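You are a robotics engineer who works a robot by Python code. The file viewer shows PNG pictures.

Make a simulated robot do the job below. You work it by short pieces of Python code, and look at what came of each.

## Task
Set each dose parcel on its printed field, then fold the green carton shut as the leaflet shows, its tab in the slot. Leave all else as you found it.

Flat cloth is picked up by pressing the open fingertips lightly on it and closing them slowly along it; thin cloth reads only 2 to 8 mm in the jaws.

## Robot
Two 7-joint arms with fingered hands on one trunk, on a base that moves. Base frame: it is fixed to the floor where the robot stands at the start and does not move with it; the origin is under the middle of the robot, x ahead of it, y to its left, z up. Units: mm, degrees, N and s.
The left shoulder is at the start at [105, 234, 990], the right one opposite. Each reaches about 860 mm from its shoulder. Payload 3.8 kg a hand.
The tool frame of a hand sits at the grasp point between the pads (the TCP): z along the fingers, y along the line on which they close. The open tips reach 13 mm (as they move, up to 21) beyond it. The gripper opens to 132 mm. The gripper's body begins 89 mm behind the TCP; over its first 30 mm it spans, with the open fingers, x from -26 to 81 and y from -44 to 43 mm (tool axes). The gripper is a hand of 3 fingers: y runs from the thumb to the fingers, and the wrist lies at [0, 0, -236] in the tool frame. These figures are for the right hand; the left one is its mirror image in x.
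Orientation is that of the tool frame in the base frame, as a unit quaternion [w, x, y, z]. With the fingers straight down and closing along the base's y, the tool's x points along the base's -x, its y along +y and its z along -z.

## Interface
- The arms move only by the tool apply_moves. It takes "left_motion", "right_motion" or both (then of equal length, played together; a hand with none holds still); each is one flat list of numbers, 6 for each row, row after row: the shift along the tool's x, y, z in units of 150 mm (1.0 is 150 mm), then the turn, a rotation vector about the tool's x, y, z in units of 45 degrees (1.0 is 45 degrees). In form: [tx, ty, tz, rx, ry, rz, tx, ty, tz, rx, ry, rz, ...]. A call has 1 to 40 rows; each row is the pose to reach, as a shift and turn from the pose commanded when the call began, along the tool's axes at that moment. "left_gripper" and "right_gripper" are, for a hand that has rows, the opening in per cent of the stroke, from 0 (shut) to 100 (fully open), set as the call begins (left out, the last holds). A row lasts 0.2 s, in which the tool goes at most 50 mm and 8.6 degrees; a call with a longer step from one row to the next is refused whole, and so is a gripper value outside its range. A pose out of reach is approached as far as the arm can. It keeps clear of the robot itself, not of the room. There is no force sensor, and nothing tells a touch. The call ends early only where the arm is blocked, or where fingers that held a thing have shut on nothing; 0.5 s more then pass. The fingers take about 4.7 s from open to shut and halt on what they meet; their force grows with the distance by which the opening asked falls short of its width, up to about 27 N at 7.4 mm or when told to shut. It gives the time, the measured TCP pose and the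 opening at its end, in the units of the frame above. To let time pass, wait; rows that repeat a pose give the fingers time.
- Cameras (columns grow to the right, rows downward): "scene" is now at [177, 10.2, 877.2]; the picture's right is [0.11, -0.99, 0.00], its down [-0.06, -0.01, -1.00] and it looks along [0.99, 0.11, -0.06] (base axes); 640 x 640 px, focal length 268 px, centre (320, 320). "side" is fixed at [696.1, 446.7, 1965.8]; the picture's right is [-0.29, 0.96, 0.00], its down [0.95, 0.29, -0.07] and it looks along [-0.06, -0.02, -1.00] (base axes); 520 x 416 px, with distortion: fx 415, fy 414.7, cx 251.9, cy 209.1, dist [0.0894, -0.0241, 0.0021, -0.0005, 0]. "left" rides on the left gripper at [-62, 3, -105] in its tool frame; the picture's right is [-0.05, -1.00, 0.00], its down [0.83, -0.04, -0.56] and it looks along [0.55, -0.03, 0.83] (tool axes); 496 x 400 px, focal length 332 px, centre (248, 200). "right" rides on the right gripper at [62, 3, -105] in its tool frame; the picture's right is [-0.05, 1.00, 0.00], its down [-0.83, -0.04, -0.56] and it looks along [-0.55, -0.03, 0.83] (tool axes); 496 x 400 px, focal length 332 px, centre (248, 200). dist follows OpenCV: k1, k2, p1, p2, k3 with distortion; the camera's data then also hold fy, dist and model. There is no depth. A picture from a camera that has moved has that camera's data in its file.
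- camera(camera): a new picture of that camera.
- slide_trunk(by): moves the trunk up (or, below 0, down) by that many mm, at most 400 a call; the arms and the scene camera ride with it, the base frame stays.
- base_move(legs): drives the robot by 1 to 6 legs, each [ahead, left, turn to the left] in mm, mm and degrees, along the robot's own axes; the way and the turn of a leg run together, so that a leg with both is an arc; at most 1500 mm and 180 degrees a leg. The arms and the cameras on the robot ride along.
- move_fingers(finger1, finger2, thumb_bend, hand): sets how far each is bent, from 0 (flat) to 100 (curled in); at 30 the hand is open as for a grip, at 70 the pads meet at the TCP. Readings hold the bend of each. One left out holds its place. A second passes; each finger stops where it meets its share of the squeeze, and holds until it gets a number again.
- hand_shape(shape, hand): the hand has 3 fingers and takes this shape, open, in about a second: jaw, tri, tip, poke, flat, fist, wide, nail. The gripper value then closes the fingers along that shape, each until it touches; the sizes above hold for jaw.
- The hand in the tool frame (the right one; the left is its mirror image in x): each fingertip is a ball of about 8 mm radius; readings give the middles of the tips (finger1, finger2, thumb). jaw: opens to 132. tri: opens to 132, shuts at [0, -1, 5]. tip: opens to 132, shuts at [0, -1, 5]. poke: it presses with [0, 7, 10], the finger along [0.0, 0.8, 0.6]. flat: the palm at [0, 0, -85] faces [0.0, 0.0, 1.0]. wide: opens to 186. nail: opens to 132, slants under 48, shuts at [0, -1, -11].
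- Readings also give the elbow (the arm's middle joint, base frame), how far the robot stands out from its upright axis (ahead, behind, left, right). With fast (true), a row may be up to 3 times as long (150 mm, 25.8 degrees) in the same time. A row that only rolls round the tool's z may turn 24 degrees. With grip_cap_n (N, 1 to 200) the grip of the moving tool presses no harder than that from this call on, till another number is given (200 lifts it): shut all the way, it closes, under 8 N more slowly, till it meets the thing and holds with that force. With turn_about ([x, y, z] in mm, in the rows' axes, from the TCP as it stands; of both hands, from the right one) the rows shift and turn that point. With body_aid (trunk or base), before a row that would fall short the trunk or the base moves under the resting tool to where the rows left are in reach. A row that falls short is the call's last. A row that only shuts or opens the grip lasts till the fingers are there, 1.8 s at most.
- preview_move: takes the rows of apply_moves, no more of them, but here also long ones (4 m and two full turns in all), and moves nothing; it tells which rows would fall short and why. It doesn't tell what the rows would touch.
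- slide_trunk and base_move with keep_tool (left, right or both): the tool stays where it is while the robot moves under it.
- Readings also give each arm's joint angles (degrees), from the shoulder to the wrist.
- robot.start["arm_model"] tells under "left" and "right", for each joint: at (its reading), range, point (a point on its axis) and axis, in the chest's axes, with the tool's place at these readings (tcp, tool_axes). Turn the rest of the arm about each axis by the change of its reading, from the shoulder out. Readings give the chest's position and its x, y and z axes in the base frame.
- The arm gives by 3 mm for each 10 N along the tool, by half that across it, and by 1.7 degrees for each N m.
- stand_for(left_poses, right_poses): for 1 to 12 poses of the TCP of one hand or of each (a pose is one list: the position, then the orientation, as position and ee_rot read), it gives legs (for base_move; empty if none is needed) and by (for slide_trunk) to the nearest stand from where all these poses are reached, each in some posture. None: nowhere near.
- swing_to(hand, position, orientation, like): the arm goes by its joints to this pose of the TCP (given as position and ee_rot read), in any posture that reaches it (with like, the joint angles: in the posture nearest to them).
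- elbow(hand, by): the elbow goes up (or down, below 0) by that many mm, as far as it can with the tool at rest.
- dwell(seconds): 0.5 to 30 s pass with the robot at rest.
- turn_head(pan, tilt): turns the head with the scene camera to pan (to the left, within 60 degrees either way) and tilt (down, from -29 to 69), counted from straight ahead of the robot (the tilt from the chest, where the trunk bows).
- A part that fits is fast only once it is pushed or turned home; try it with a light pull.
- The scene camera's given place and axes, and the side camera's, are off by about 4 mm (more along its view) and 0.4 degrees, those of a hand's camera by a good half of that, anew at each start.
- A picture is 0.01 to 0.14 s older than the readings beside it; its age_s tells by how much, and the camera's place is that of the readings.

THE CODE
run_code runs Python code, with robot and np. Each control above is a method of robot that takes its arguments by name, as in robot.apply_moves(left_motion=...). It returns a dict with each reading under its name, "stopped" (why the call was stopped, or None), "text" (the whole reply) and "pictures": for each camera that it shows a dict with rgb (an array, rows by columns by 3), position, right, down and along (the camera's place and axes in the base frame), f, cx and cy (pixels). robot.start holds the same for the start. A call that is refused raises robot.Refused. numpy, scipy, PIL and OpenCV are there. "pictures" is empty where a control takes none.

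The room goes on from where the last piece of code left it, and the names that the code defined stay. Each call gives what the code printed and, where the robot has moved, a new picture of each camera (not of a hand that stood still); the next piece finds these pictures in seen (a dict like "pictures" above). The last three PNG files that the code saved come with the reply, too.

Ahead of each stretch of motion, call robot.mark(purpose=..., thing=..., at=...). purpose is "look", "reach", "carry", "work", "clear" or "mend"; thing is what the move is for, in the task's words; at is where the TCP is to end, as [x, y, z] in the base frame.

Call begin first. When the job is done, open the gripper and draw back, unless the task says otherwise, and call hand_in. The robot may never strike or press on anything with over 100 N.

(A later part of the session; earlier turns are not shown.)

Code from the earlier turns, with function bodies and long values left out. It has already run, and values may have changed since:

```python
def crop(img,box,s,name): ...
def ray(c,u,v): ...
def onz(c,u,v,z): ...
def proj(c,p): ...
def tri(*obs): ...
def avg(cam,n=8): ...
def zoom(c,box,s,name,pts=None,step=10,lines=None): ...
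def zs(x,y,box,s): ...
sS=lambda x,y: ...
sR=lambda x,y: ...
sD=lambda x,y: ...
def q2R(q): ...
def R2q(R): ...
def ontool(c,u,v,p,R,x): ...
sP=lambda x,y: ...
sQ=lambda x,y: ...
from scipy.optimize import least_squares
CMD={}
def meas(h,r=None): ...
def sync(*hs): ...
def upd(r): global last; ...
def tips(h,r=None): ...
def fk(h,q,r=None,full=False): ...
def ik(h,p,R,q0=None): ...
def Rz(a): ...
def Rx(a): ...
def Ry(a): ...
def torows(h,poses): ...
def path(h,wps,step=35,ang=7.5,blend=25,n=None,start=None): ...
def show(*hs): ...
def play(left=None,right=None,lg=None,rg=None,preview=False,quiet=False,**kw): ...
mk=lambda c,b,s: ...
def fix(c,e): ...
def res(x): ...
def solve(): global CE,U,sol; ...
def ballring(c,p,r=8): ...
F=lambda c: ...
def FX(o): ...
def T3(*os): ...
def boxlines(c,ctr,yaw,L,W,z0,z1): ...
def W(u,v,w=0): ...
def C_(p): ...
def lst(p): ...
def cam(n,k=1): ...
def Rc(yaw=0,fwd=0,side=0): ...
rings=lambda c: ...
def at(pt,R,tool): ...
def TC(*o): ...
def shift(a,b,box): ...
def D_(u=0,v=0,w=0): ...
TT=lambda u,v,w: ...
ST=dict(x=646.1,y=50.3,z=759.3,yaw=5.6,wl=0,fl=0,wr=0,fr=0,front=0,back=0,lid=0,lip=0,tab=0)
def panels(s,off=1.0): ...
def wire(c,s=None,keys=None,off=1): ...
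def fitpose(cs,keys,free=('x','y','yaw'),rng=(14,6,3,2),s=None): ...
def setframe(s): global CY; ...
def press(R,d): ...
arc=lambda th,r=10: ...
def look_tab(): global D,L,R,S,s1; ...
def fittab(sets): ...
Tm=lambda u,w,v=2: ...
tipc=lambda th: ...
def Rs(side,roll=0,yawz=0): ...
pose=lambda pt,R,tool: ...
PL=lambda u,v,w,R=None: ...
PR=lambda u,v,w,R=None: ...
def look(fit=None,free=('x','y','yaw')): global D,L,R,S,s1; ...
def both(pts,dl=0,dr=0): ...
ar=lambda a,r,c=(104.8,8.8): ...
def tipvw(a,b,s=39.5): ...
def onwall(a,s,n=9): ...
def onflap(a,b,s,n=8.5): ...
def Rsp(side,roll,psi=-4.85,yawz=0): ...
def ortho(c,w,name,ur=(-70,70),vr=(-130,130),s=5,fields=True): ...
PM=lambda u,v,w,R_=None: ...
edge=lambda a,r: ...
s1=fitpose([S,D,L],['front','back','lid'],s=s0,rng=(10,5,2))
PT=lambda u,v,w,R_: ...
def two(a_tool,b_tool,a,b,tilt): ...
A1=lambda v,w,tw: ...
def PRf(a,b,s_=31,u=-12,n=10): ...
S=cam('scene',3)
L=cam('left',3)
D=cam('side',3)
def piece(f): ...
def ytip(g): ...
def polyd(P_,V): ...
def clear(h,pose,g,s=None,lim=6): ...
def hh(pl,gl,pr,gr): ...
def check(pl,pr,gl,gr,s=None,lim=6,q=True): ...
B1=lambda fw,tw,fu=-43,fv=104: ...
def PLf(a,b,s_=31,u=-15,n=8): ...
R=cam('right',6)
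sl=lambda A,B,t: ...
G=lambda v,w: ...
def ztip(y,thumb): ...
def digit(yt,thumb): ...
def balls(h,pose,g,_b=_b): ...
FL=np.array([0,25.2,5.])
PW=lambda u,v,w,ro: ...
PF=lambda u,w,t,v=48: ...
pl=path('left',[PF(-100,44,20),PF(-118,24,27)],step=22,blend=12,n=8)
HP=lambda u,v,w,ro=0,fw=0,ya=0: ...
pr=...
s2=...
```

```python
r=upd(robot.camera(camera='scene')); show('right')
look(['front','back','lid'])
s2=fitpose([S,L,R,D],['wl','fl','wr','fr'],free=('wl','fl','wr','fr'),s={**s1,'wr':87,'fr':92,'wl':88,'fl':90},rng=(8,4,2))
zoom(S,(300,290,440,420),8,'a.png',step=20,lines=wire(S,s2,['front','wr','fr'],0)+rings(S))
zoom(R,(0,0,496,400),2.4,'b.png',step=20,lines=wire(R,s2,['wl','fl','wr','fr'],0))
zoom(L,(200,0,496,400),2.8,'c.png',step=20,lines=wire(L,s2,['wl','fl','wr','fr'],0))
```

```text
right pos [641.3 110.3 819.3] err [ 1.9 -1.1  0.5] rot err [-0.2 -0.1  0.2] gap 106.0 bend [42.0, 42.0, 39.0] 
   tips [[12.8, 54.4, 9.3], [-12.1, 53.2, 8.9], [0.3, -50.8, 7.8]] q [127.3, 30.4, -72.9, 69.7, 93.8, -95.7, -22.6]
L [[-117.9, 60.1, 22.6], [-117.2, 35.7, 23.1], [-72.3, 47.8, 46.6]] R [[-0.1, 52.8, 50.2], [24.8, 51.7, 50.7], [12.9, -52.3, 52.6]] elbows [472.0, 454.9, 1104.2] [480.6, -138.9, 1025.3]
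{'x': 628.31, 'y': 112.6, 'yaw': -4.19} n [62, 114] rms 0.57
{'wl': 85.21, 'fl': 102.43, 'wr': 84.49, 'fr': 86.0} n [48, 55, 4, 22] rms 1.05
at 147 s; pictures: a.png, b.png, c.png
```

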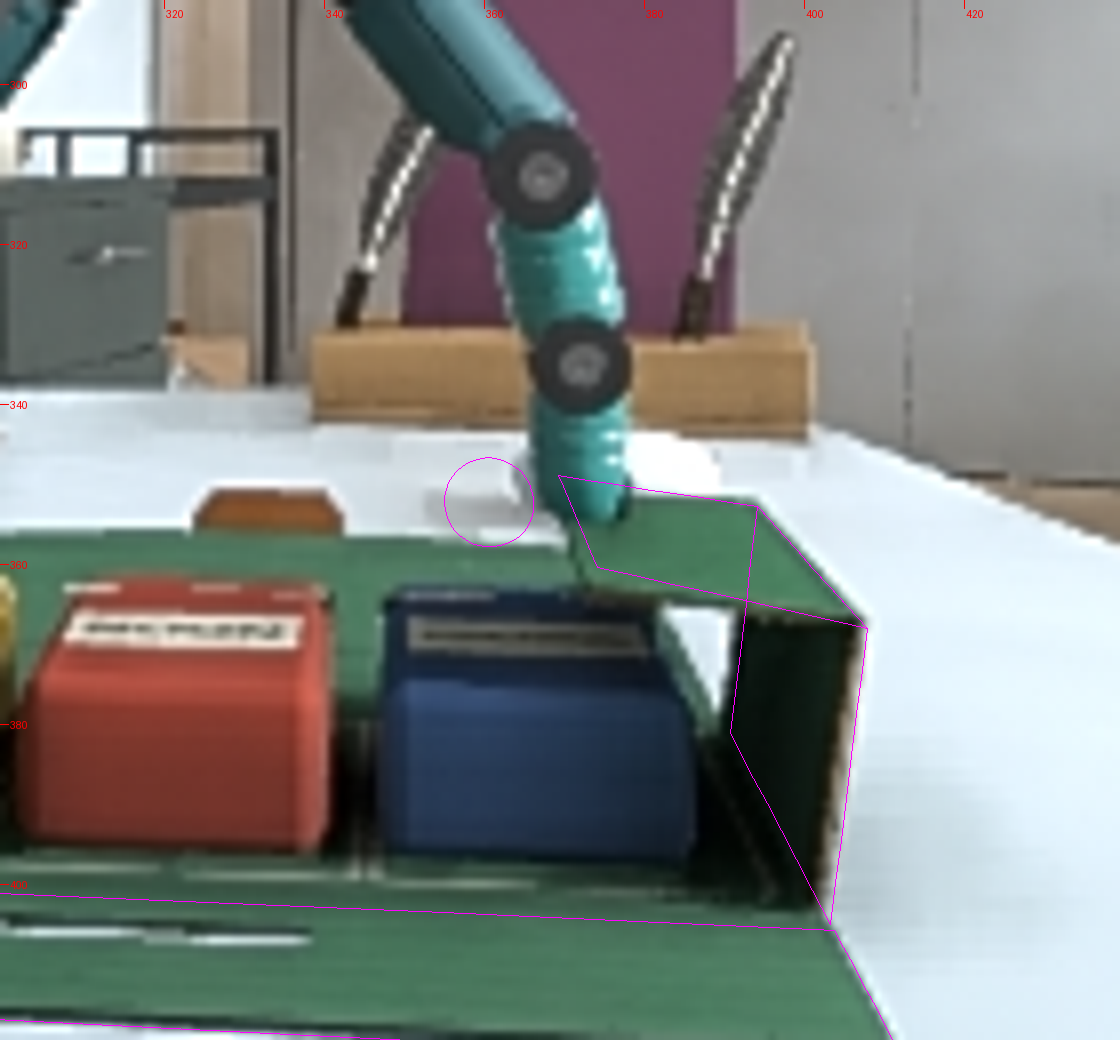

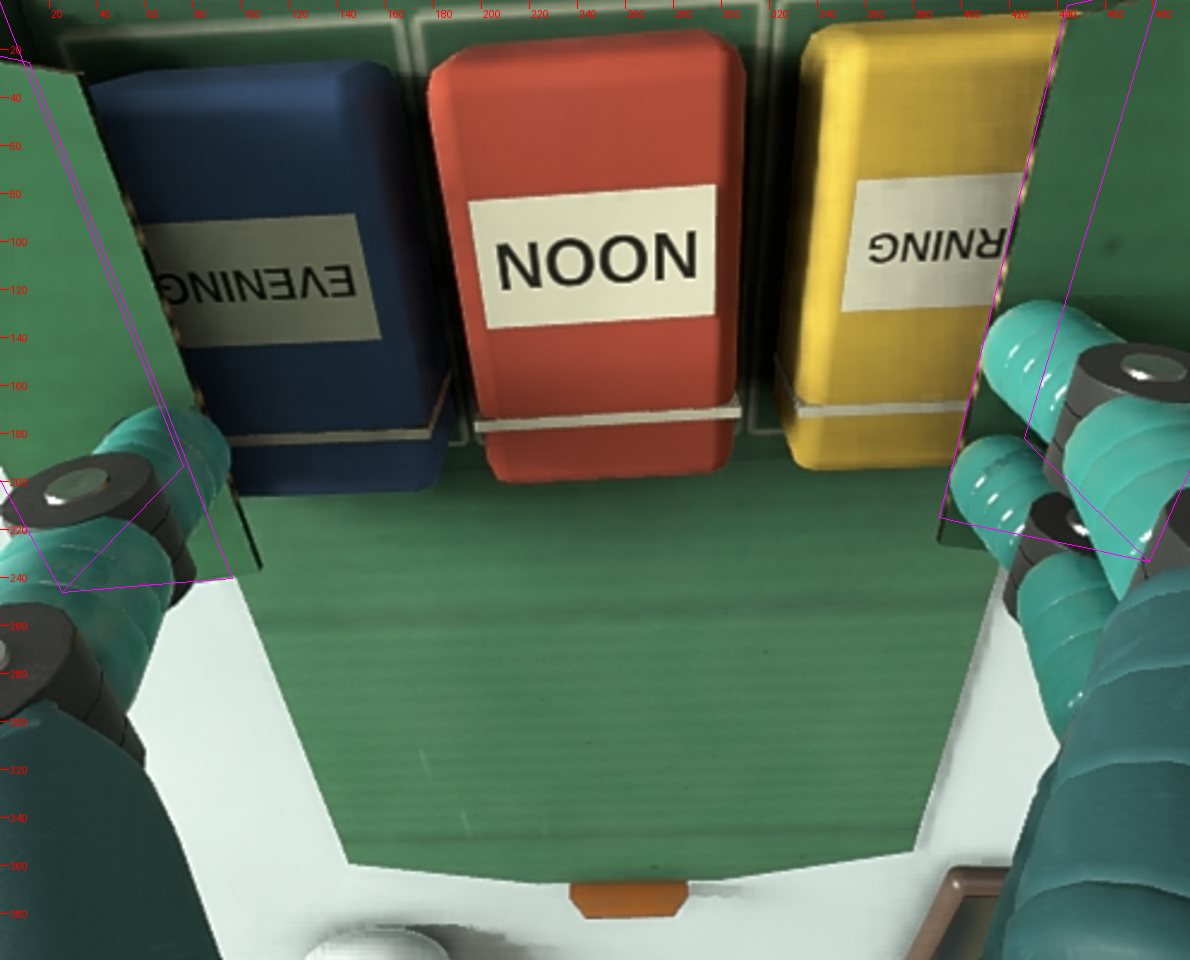

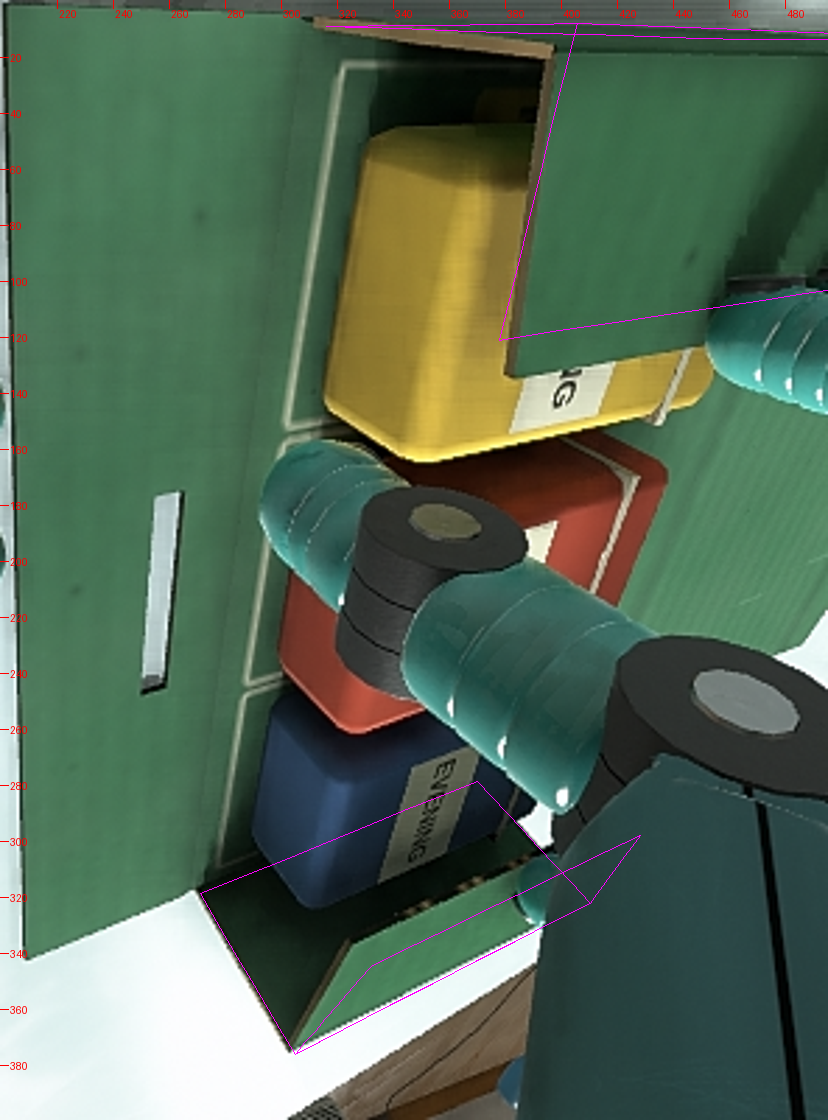

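```python
print([k for k in r], r['text'][:300])
r=robot.preview_move(right_motion=[0,0,0,0,0,0]); print([k for k in r]); print(r['text'])
def fitpts(obs,free,s):
    def f(x):
        s_={**s,**dict(zip(free,x))}; return np.concatenate([proj(F(c),panels(s_,off)[k][i])[0]-uv for c,k,i,off,uv in obs])
    so=least_squares(f,[s[k] for k in free]); print(dict(zip(free,so.x.round(1))),so.fun.round(1)); return {**s,**dict(zip(free,map(float,so.x)))}
s2=fitpts([(L,'fl',1,0,zs(512,376,(200,0),2.8)),(L,'fl',0,0,zs(547,51,(200,0),2.8)),(R,'fl',2,0,zs(942,544,(0,0),2.4)),(R,'fl',1,0,zs(1064,17,(0,0),2.4))],('wl','fl'),s2)
s2=fitpts([(L,'fr',1,0,zs(347,940,(200,0),2.8)),(L,'fr',0,0,zs(291,1050,(200,0),2.8)),(R,'fr',2,0,zs(260,569,(0,0),2.4)),(R,'fr',1,0,zs(83,75,(0,0),2.4))],('wr','fr'),s2)
print(tipvw(s2['wl'],s2['fl']),tipvw(s2['wr'],s2['fr']))
```

```text
['stopped', 'text', 'taken', 'pictures'] taken
['stopped', 'text', 'every row is in reach', 'right fingertips at the last pose, as now bent (base frame)', 'pictures']
every row is in reach
right fingertips at the last pose, as now bent (base frame): [[633.0, 179.0, 814.0], [657.0, 177.0, 813.0], [635.0, 43.0, 816.0]]
{'wl': np.float64(88.8), 'fl': np.float64(90.7)} [ 4.2  0.   8.3  0.6 -3.7 -3.  -0.2 -3.2]
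{'wr': np.float64(88.5), 'fr': np.float64(88.9)} [ 5.  -0.7  2.3 -0.8  0.3 -3.  -1.7 -7.4]
[62.7 46.8] [63.  48.3]
at 147 s; pictures: scene, side
```

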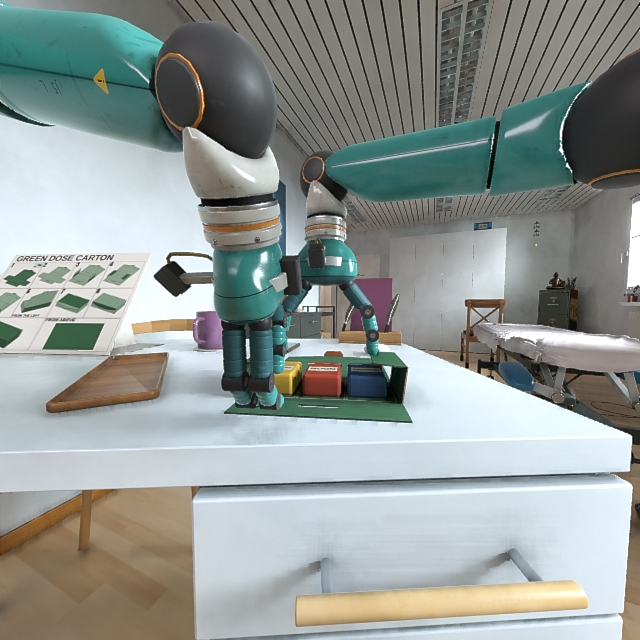

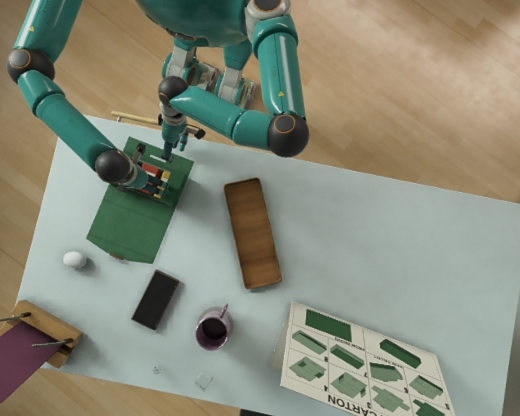

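```python
p_,R_=meas('left')
a=ontool(F(L),116,137,p_,R_,-21.5); b=ontool(F(L),178,145,p_,R_,-12); print('dip',a,'tip',b,'slant',np.degrees(np.arctan2(a[1]-b[1],b[2]-a[2])))
pr=[HP(11,-3,57.5,-.2),HP(11,-4.5,53,0),HP(11,-4.5,47.5,.2),HP(11,-4.5,42,.3)]
pl=[PF(-116,20,27),PF(-113,15,27),PF(-111,12,27),PF(-110,11,27)]
robot.mark(purpose='work',thing="green carton's side flaps",at=lst(pr[-1][0]))
play(left=pl,right=pr)
look(['front','back','lid'])
s2={**s1,'wl':94,'fl':106.5,'wr':83.5,'fr':117}
zoom(S,(200,290,440,430),6,'a.png',step=20,lines=wire(S,s2,['front','wr','fr'],0)+rings(S))
zoom(R,(0,0,496,400),2.4,'b.png',step=20,lines=wire(R,s2,['wl','fl','wr','fr'],0))
zoom(L,(100,0,496,400),2.8,'c.png',step=20,lines=wire(L,s2,['wl','fl','wr','fr','front'],0))
```

```text
dip [-21.5  40.  -12.7] tip [-12.   25.5   4.3] slant 40.374543904059536
left pos [542.4 166.8 785.8] err [-0.1 -0.4 -0.4] rot err [0.3 0.2 0.4] gap 34.6 bend [60.0, 60.0, 60.0] 
   tips [[-12.6, 25.2, 5.4], [11.8, 24.4, 5.1], [-0.1, -26.3, 4.4]] q [137.0, 61.5, -97.5, 135.4, -110.2, 77.0, 107.6]
right pos [639.6 106.8 807.3] err [ 0.5 -0.6  6. ] rot err [-0.1 -0.3  0.3] gap 119.2 bend [34.0, 33.0, 34.0] 
   tips [[12.0, 68.3, 4.9], [-12.5, 68.2, 6.0], [-0.5, -69.4, 4.2]] q [125.7, 31.2, -72.9, 71.2, 92.8, -94.3, -22.3]
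L [[-110.0, 60.1, 10.4], [-109.3, 35.7, 10.9], [-64.4, 47.8, 34.4]] R [[-0.9, 63.2, 43.3], [23.6, 63.2, 42.4], [12.5, -74.5, 43.5]] elbows [474.9, 455.1, 1093.5] [483.1, -147.3, 1016.5]
{'x': 628.46, 'y': 112.54, 'yaw': -4.17} n [51, 107] rms 0.62
at 148 s; pictures: scene, right, left, side, a.png, b.png, c.png
```

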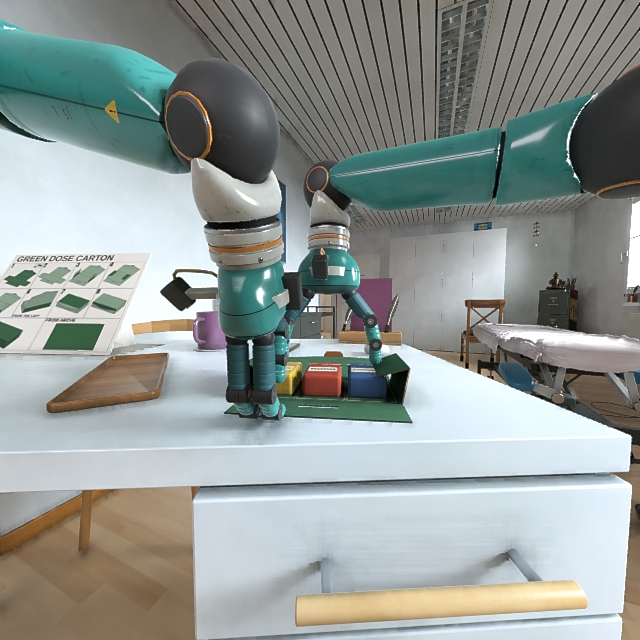

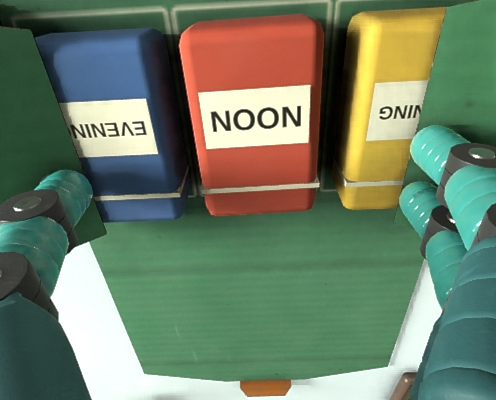

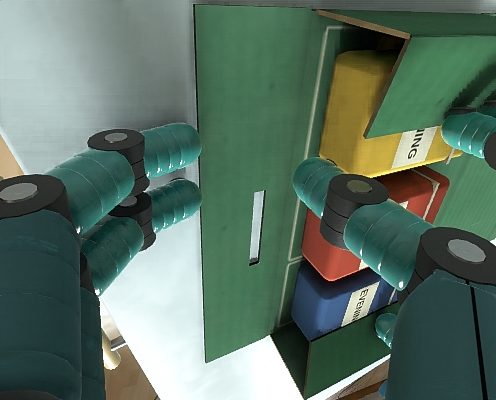

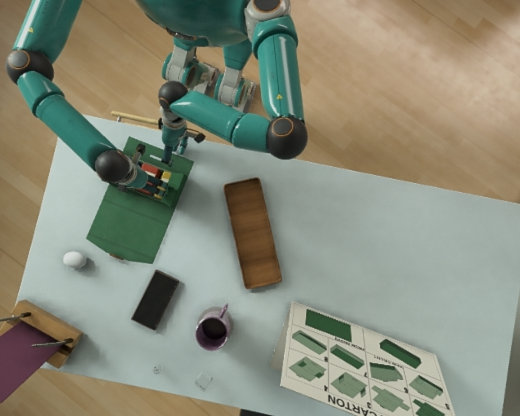

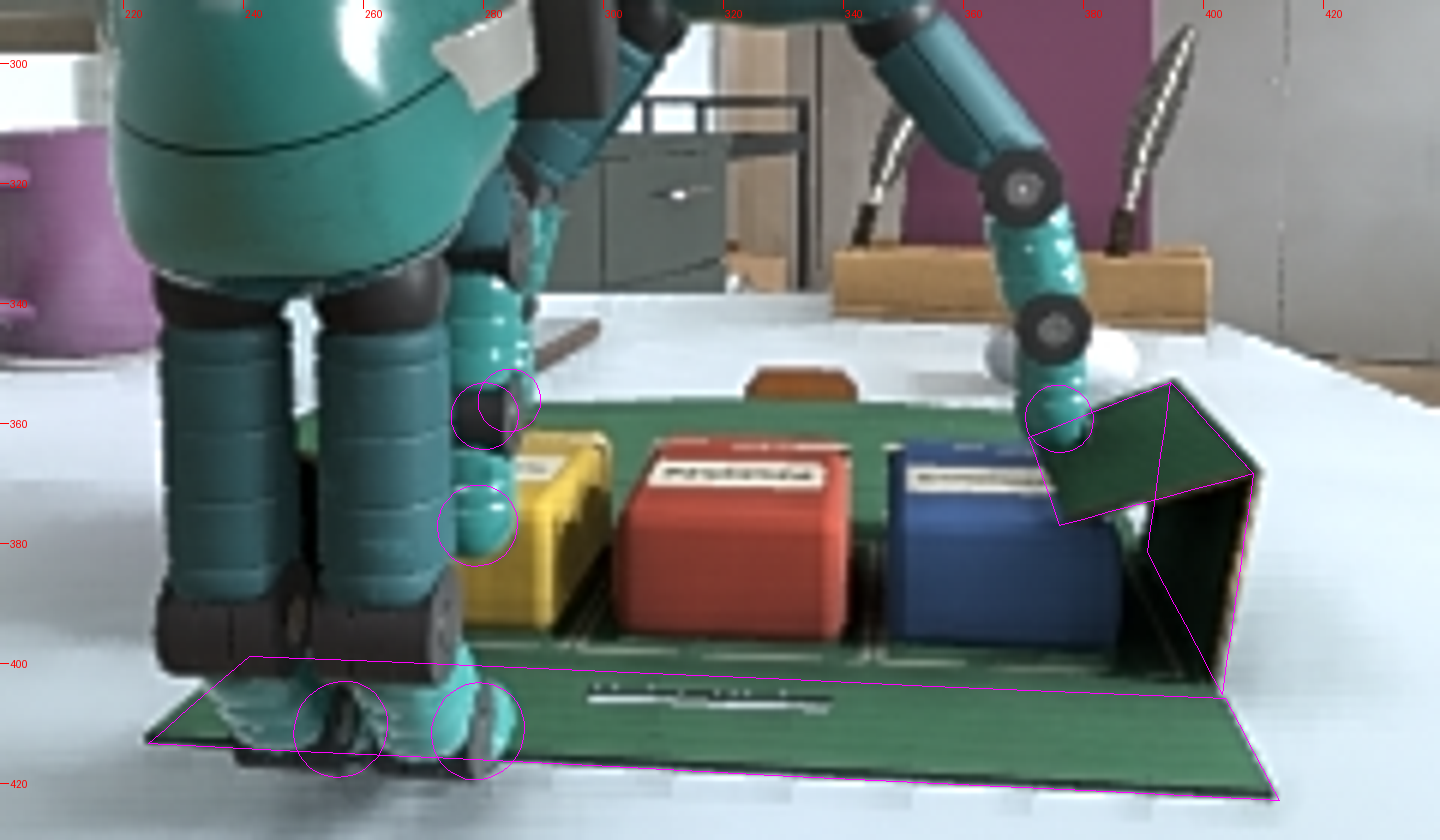

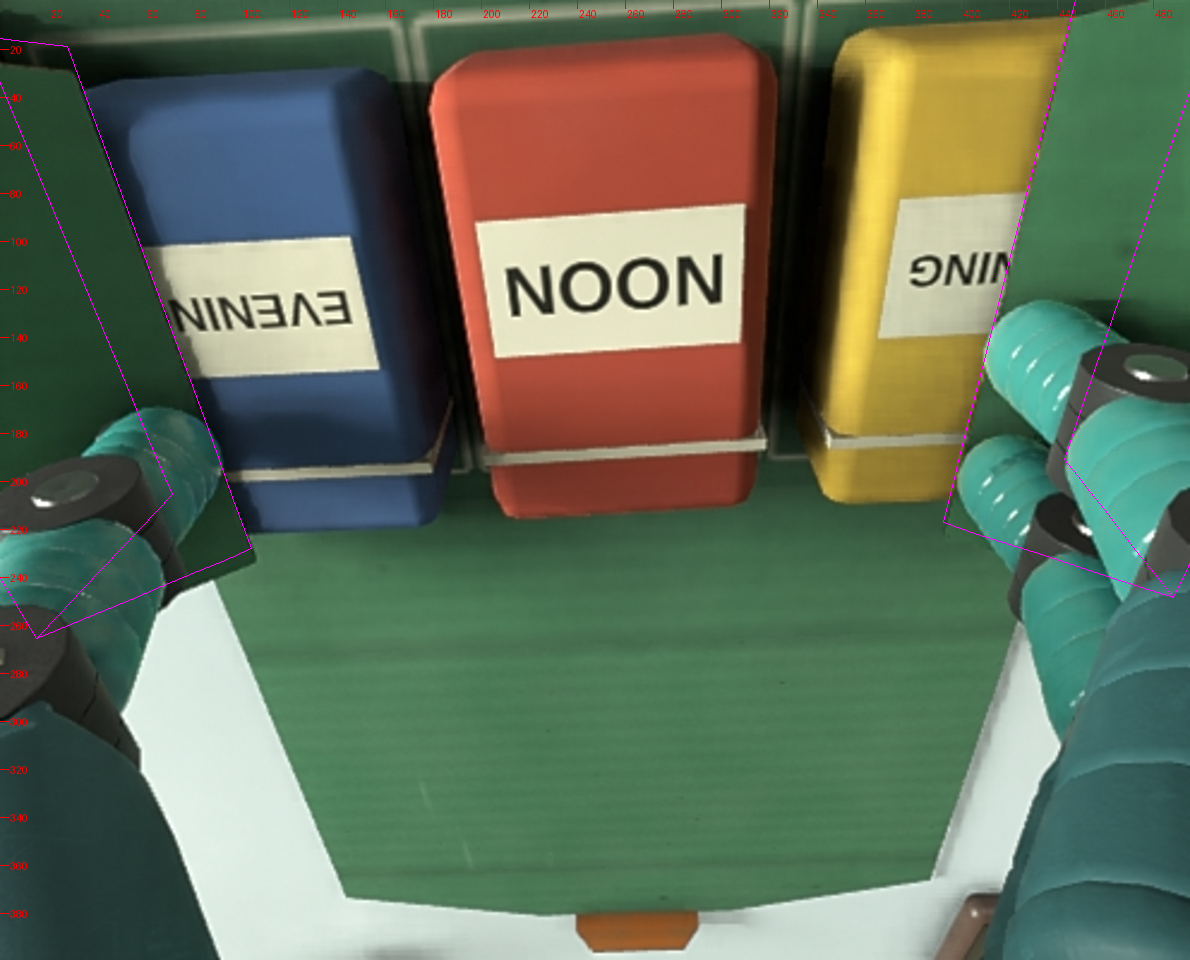

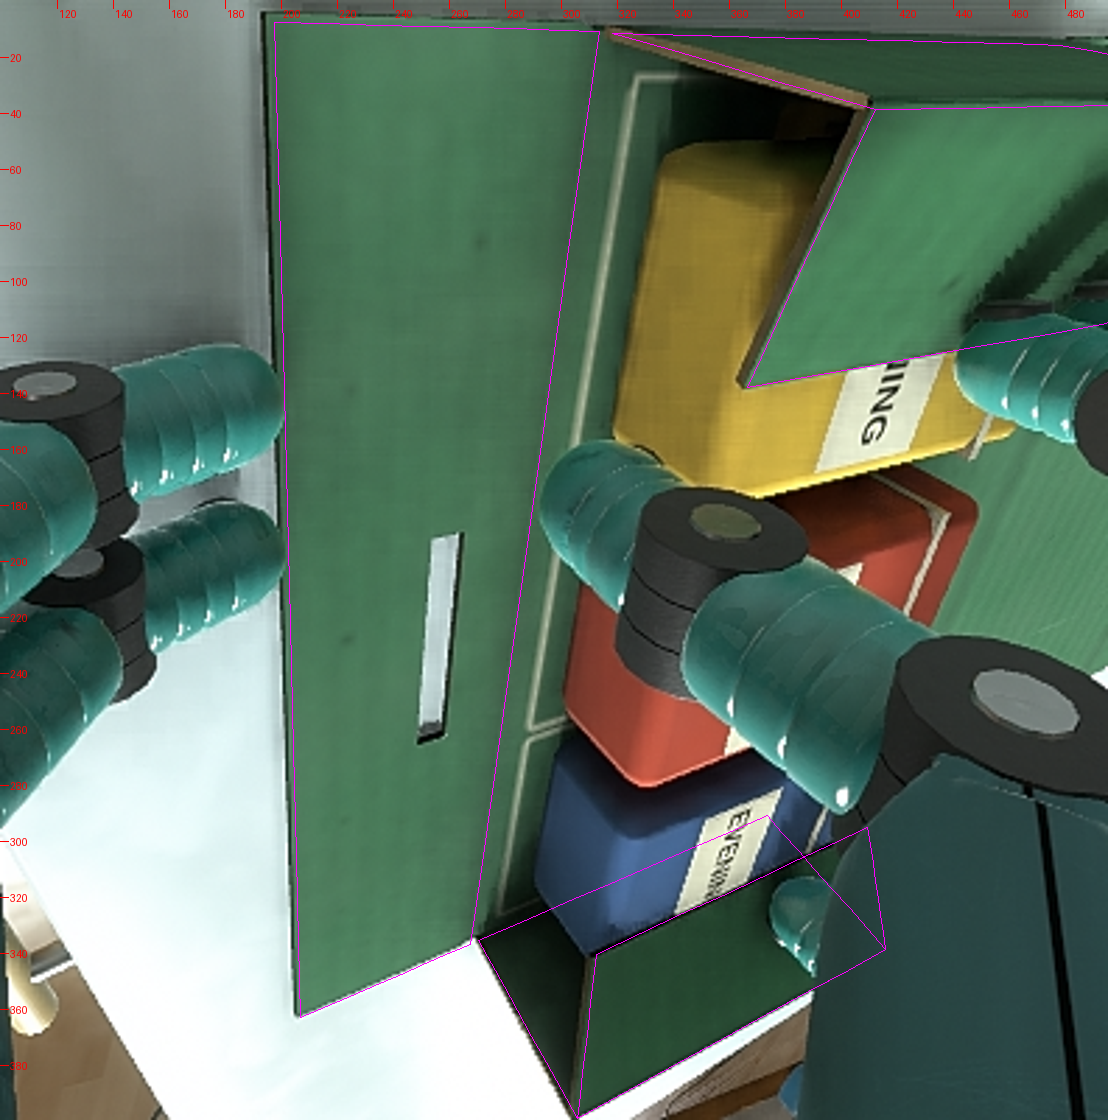

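```python
setframe({k:s1[k] for k in('x','y','z','yaw')}); ST.update(wl=94,fl=106.5,wr=83.5,fr=117)
NT=np.array([0,23.6,12.6])
def FW(th,r,dw=0,v=48):
    R_=Rc(90,23+float(np.interp(th,[0,10,50,95],[0,3,17,26]))); a=np.radians(th)
    return at(W(-52.3-r*np.cos(a),v,1+r*np.sin(a)+dw),R_,NT),R_
pl=[FW(0,51.5,1.5),FW(0,49.5,-.2),FW(0,46.5,-.3),FW(0,43.2,-.2)]+[FW(a,r) for a,r in[(3,42.7),(8,42.5),(15,42.3),(24,42.2),(35,42.3),(48,42.6)]]
pr=[HP(11,-4.5,39.5,.3),HP(11,-4.5,38,.3)]
check(pl[-1:]+[FW(70,43),FW(94,43)],[HP(11,-4.5,48,.3)],26,90,s={'front':150})
robot.mark(purpose='work',thing="green carton's front wall",at=lst(pl[-1][0]))
play(left=pl,right=pr)
look(['back','lid'])
s2={**s1,'front':45}
zoom(S,(200,290,440,430),6,'a.png',step=20,lines=wire(S,s2,['front','wr','fr'],0))
zoom(L,(100,0,496,400),2.8,'c.png',step=20,lines=wire(L,s2,['wl','fl','front'],0))
```

```text
0 ('th2', 'cam', 28) L {} R {'fl': ('f+0t', 1.1), 'fr': ('th0t', -0.2), 'M': ('f+0t', 4.6), 'E': ('th0t', 3.7)} 
1 ('th0t', 'f+1', 21) L {} R {'fl': ('f+0t', 1.1), 'fr': ('th0t', -0.2), 'M': ('f+0t', 4.6), 'E': ('th0t', 3.7)} 
2 ('th0t', 'f+1', 7) L {} R {'fl': ('f+0t', 1.1), 'fr': ('th0t', -0.2), 'M': ('f+0t', 4.6), 'E': ('th0t', 3.7)} 
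q [ 138.   60. -100.  140. -133.   86.  117.] [126.  31. -73.  71.  93. -95. -22.]
left pos [561.  164.4 817.7] err [-0.6 -1.1  1. ] rot err [0.1 0.1 0.1] gap 34.0 bend [60.0, 60.0, 60.0] 
   tips [[-12.6, 25.2, 5.4], [11.8, 24.4, 5.1], [-0.1, -26.3, 4.4]] q [139.4, 60.9, -98.4, 139.7, -121.1, 82.5, 114.3]
right pos [639.6 106.7 806.8] err [ 0.5 -0.6  9.5] rot err [ 0.  -0.4  0.2] gap 119.4 bend [34.0, 33.0, 34.0] 
   tips [[12.0, 68.3, 4.9], [-11.8, 69.1, 5.1], [0.2, -71.0, 4.2]] q [125.6, 31.3, -72.8, 71.3, 92.7, -94.3, -22.2]
L [[-87.2, 59.4, 38.3], [-86.7, 35.0, 39.0], [-47.9, 47.0, 71.6]] R [[-0.6, 63.3, 42.9], [23.2, 64.1, 42.9], [11.6, -76.0, 42.9]] elbows [470.8, 451.2, 1103.5] [482.4, -147.5, 1018.9]
{'x': 654.84, 'y': 110.63, 'yaw': -4.2} n [27, 91] rms 0.91
at 150 s; pictures: scene, left, side, a.png, c.png
```

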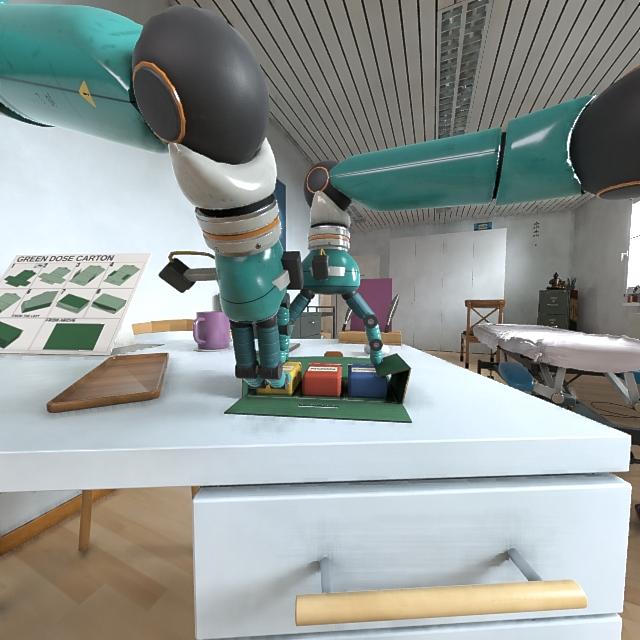

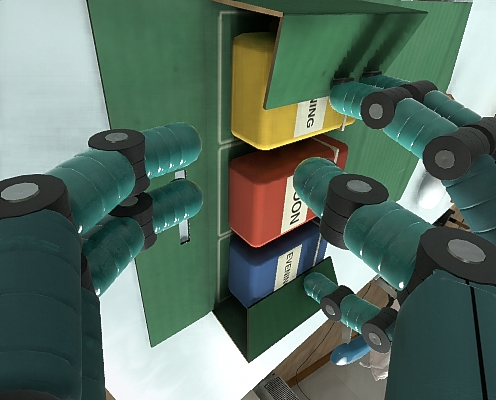

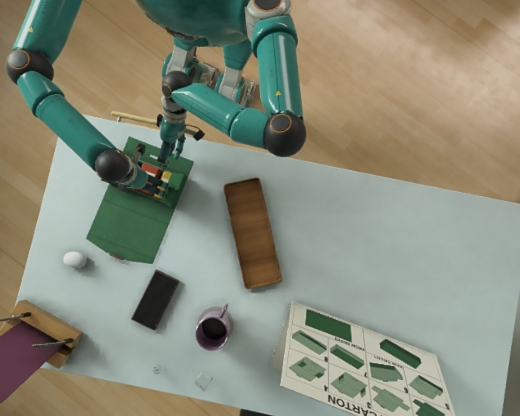

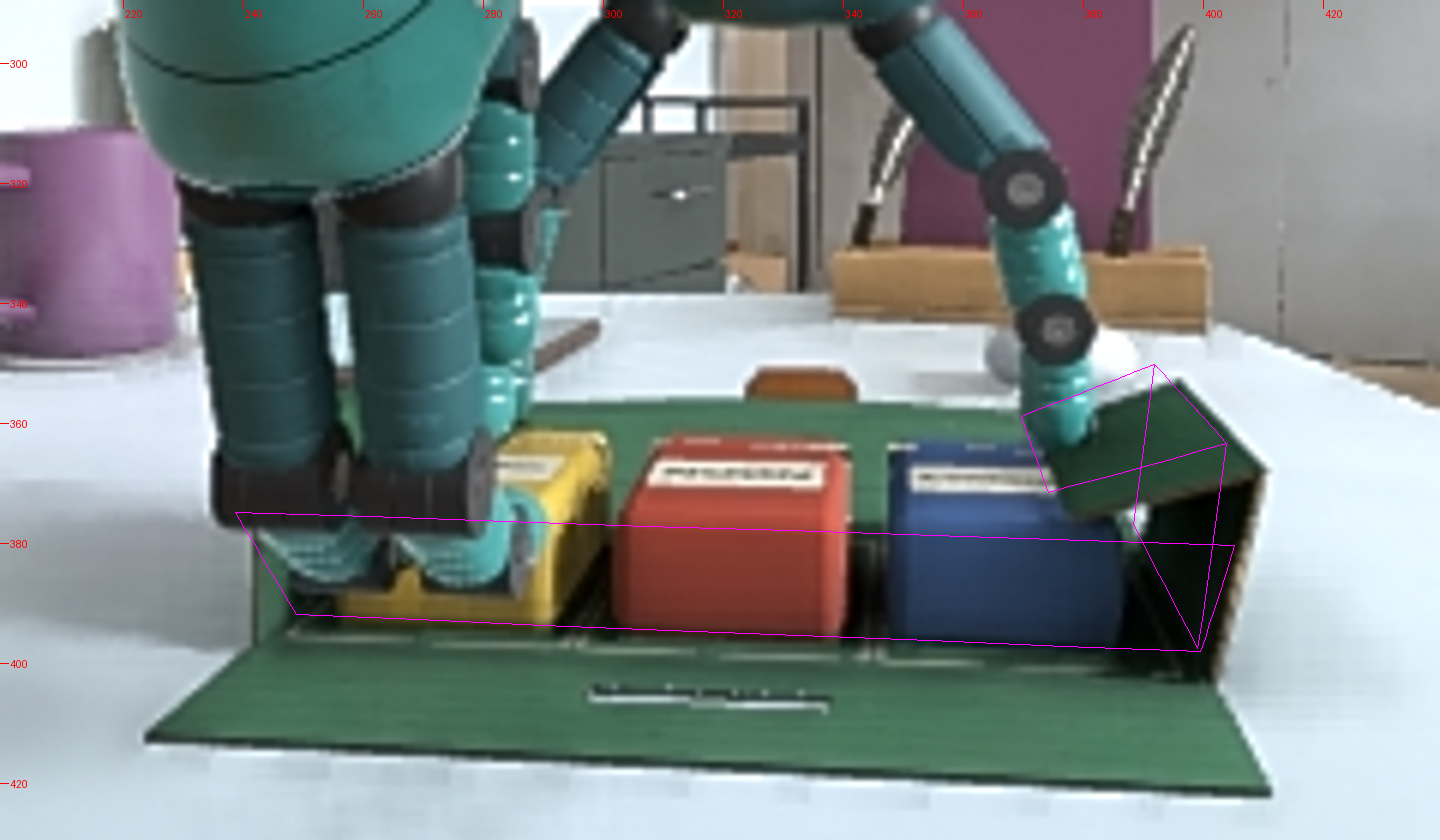

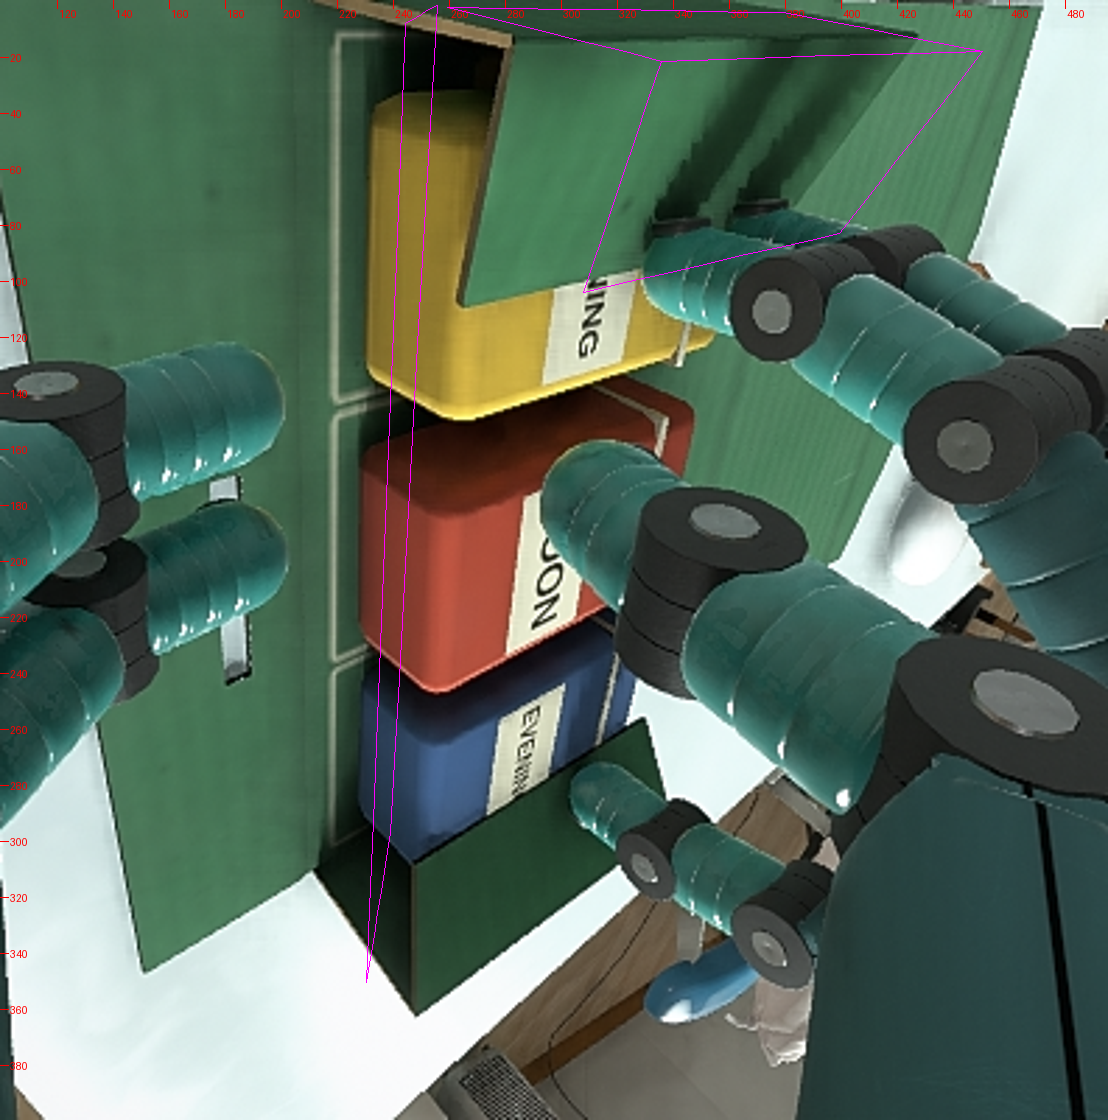

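```python
s1=fitpose([S,D],['front','back','lid','lip'],free=('x','y','yaw'),rng=(6,3,2))
s2=fitpose([S,D,L,R],['front','back','lid','lip','wr','fr'],free=('x','y','z','yaw','front','wr','fr'),rng=(6,3,2))
s3=fitpose([S],['front'],free=('front',),rng=(4,2))
zoom(S,(215,385,315,425),14,'a.png',lines=wire(S,ST,['front'],1)+wire(S,ST,['front'],-1))
zoom(S,(325,345,425,430),12,'b.png',lines=wire(S,ST,['front','wr','fr'],-1))
zoom(L,(60,0,460,400),2.8,'c.png',step=20,lines=wire(L,ST,['wl','fl','front','wr','fr'],0))
```

```text
{'x': 628.54, 'y': 112.81, 'yaw': -4.3} n [106, 158] rms 0.77
{'x': 626.61, 'y': 114.88, 'z': 760.4, 'yaw': -3.97, 'front': -0.89, 'wr': 78.96, 'fr': 124.88} n [168, 157, 110, 87] rms 1.08
{'front': -0.04} n [55] rms 0.56
at 150 s; pictures: a.png, b.png, c.png
```

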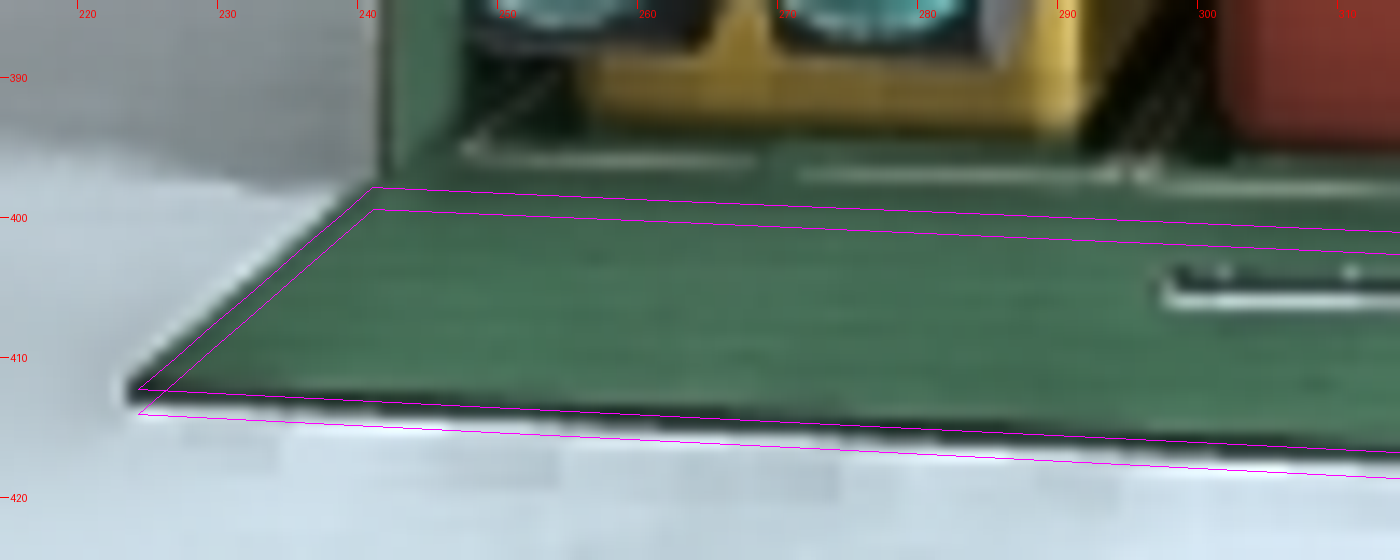

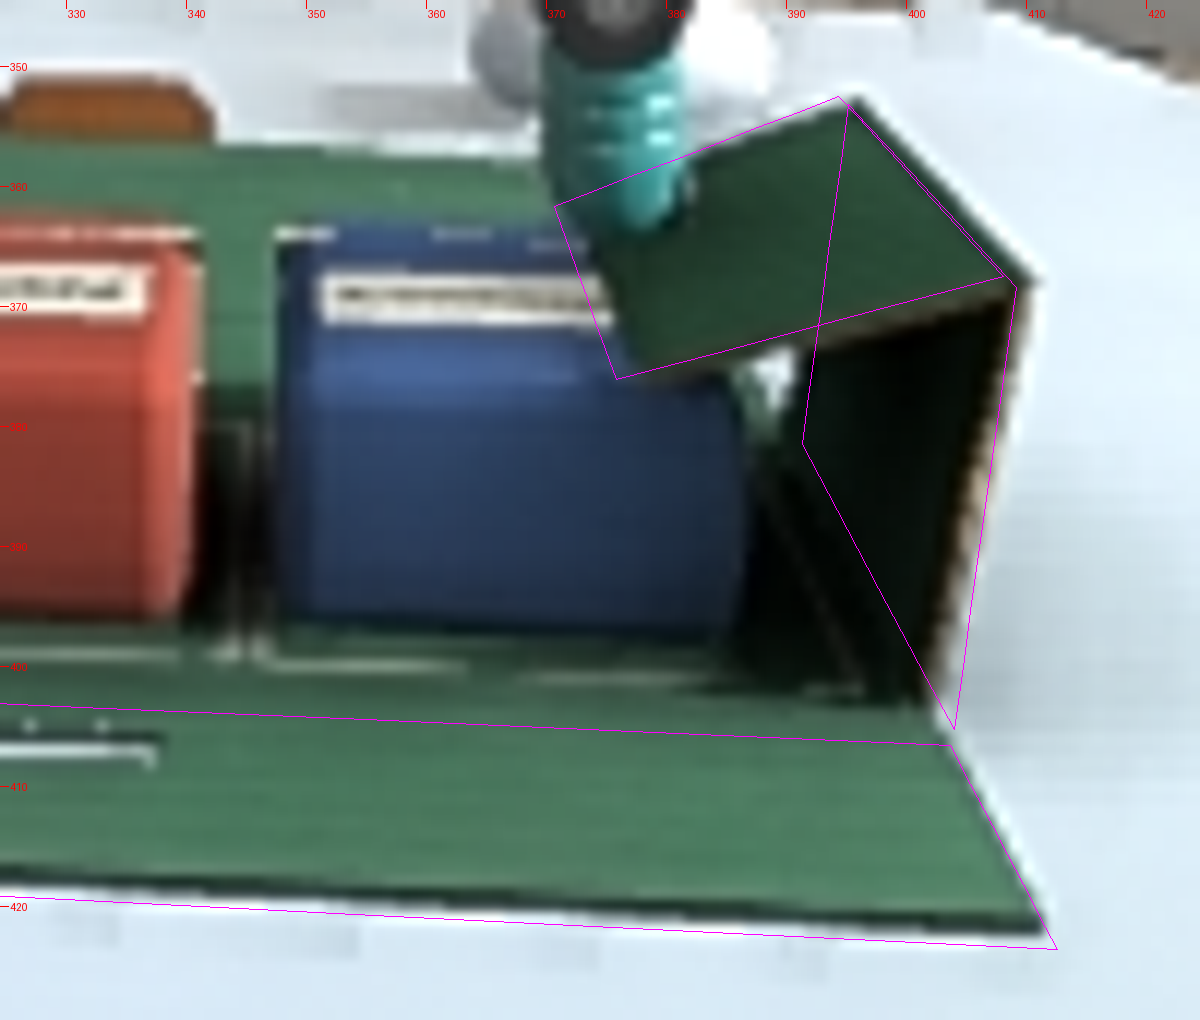

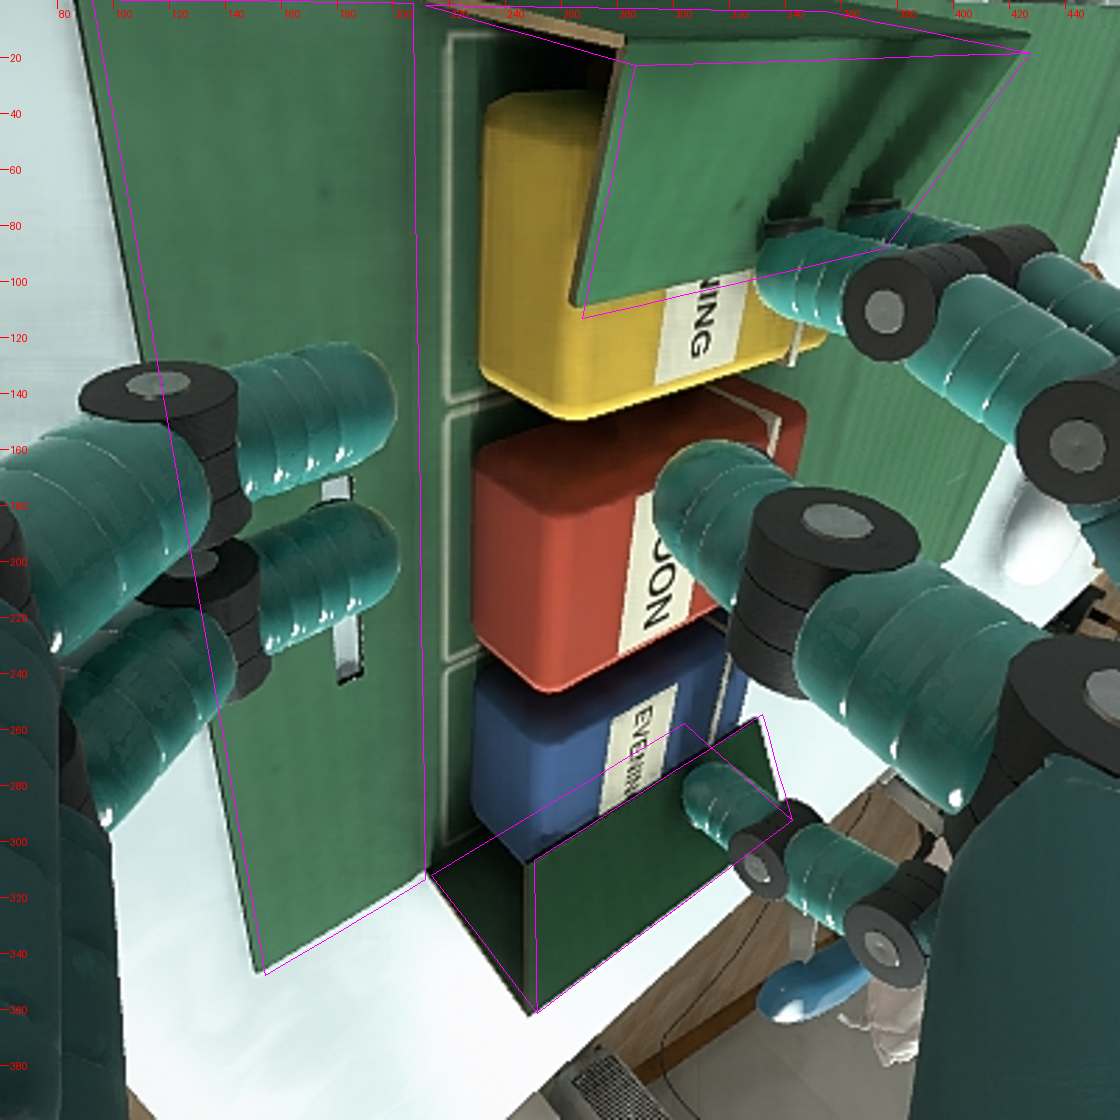

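```python
ST.update(wl=92,fl=108.5,wr=81,fr=119)
pl=path('left',[FW(12,56),FW(0,54,1)],step=14,blend=4)+[FW(0,52,-1.5),FW(0,48,-1.7),FW(0,44.5,-1.7),FW(0,42,-1.7)]
robot.mark(purpose='mend',thing="green carton's front wall",at=lst(pl[-1][0]))
play(left=pl)
KF=['front','back','lid','lip']
look(KF); print('cmd ball',C_(CMD['left'][0]+CMD['left'][1]@FL))
zoom(S,(215,375,315,430),14,'a.png')
zoom(L,(110,90,260,250),7,'c.png',step=20)
```

```text
left pos [551.3 166.2 781.2] err [-3.4  0.2  1.8] rot err [-0.1  0.3  0. ] gap 34.9 bend [59.0, 59.0, 60.0] 
   tips [[-11.7, 26.8, 5.3], [11.8, 26.5, 5.2], [-0.1, -26.3, 4.4]] q [136.9, 62.0, -97.6, 130.5, -104.9, 73.9, 101.3]
L [[-103.5, 59.6, 6.6], [-103.3, 36.1, 6.9], [-54.9, 48.0, 28.0]] R [[-0.6, 63.3, 42.9], [23.2, 64.1, 42.9], [12.1, -76.2, 44.1]] elbows [473.3, 457.0, 1091.9] [483.0, -148.0, 1017.6]
{'x': 628.49, 'y': 112.76, 'yaw': -4.29} n [78, 151] rms 0.68
cmd ball [-98.7  48.    5.7]
at 152 s; pictures: scene, left, side, a.png, c.png
```

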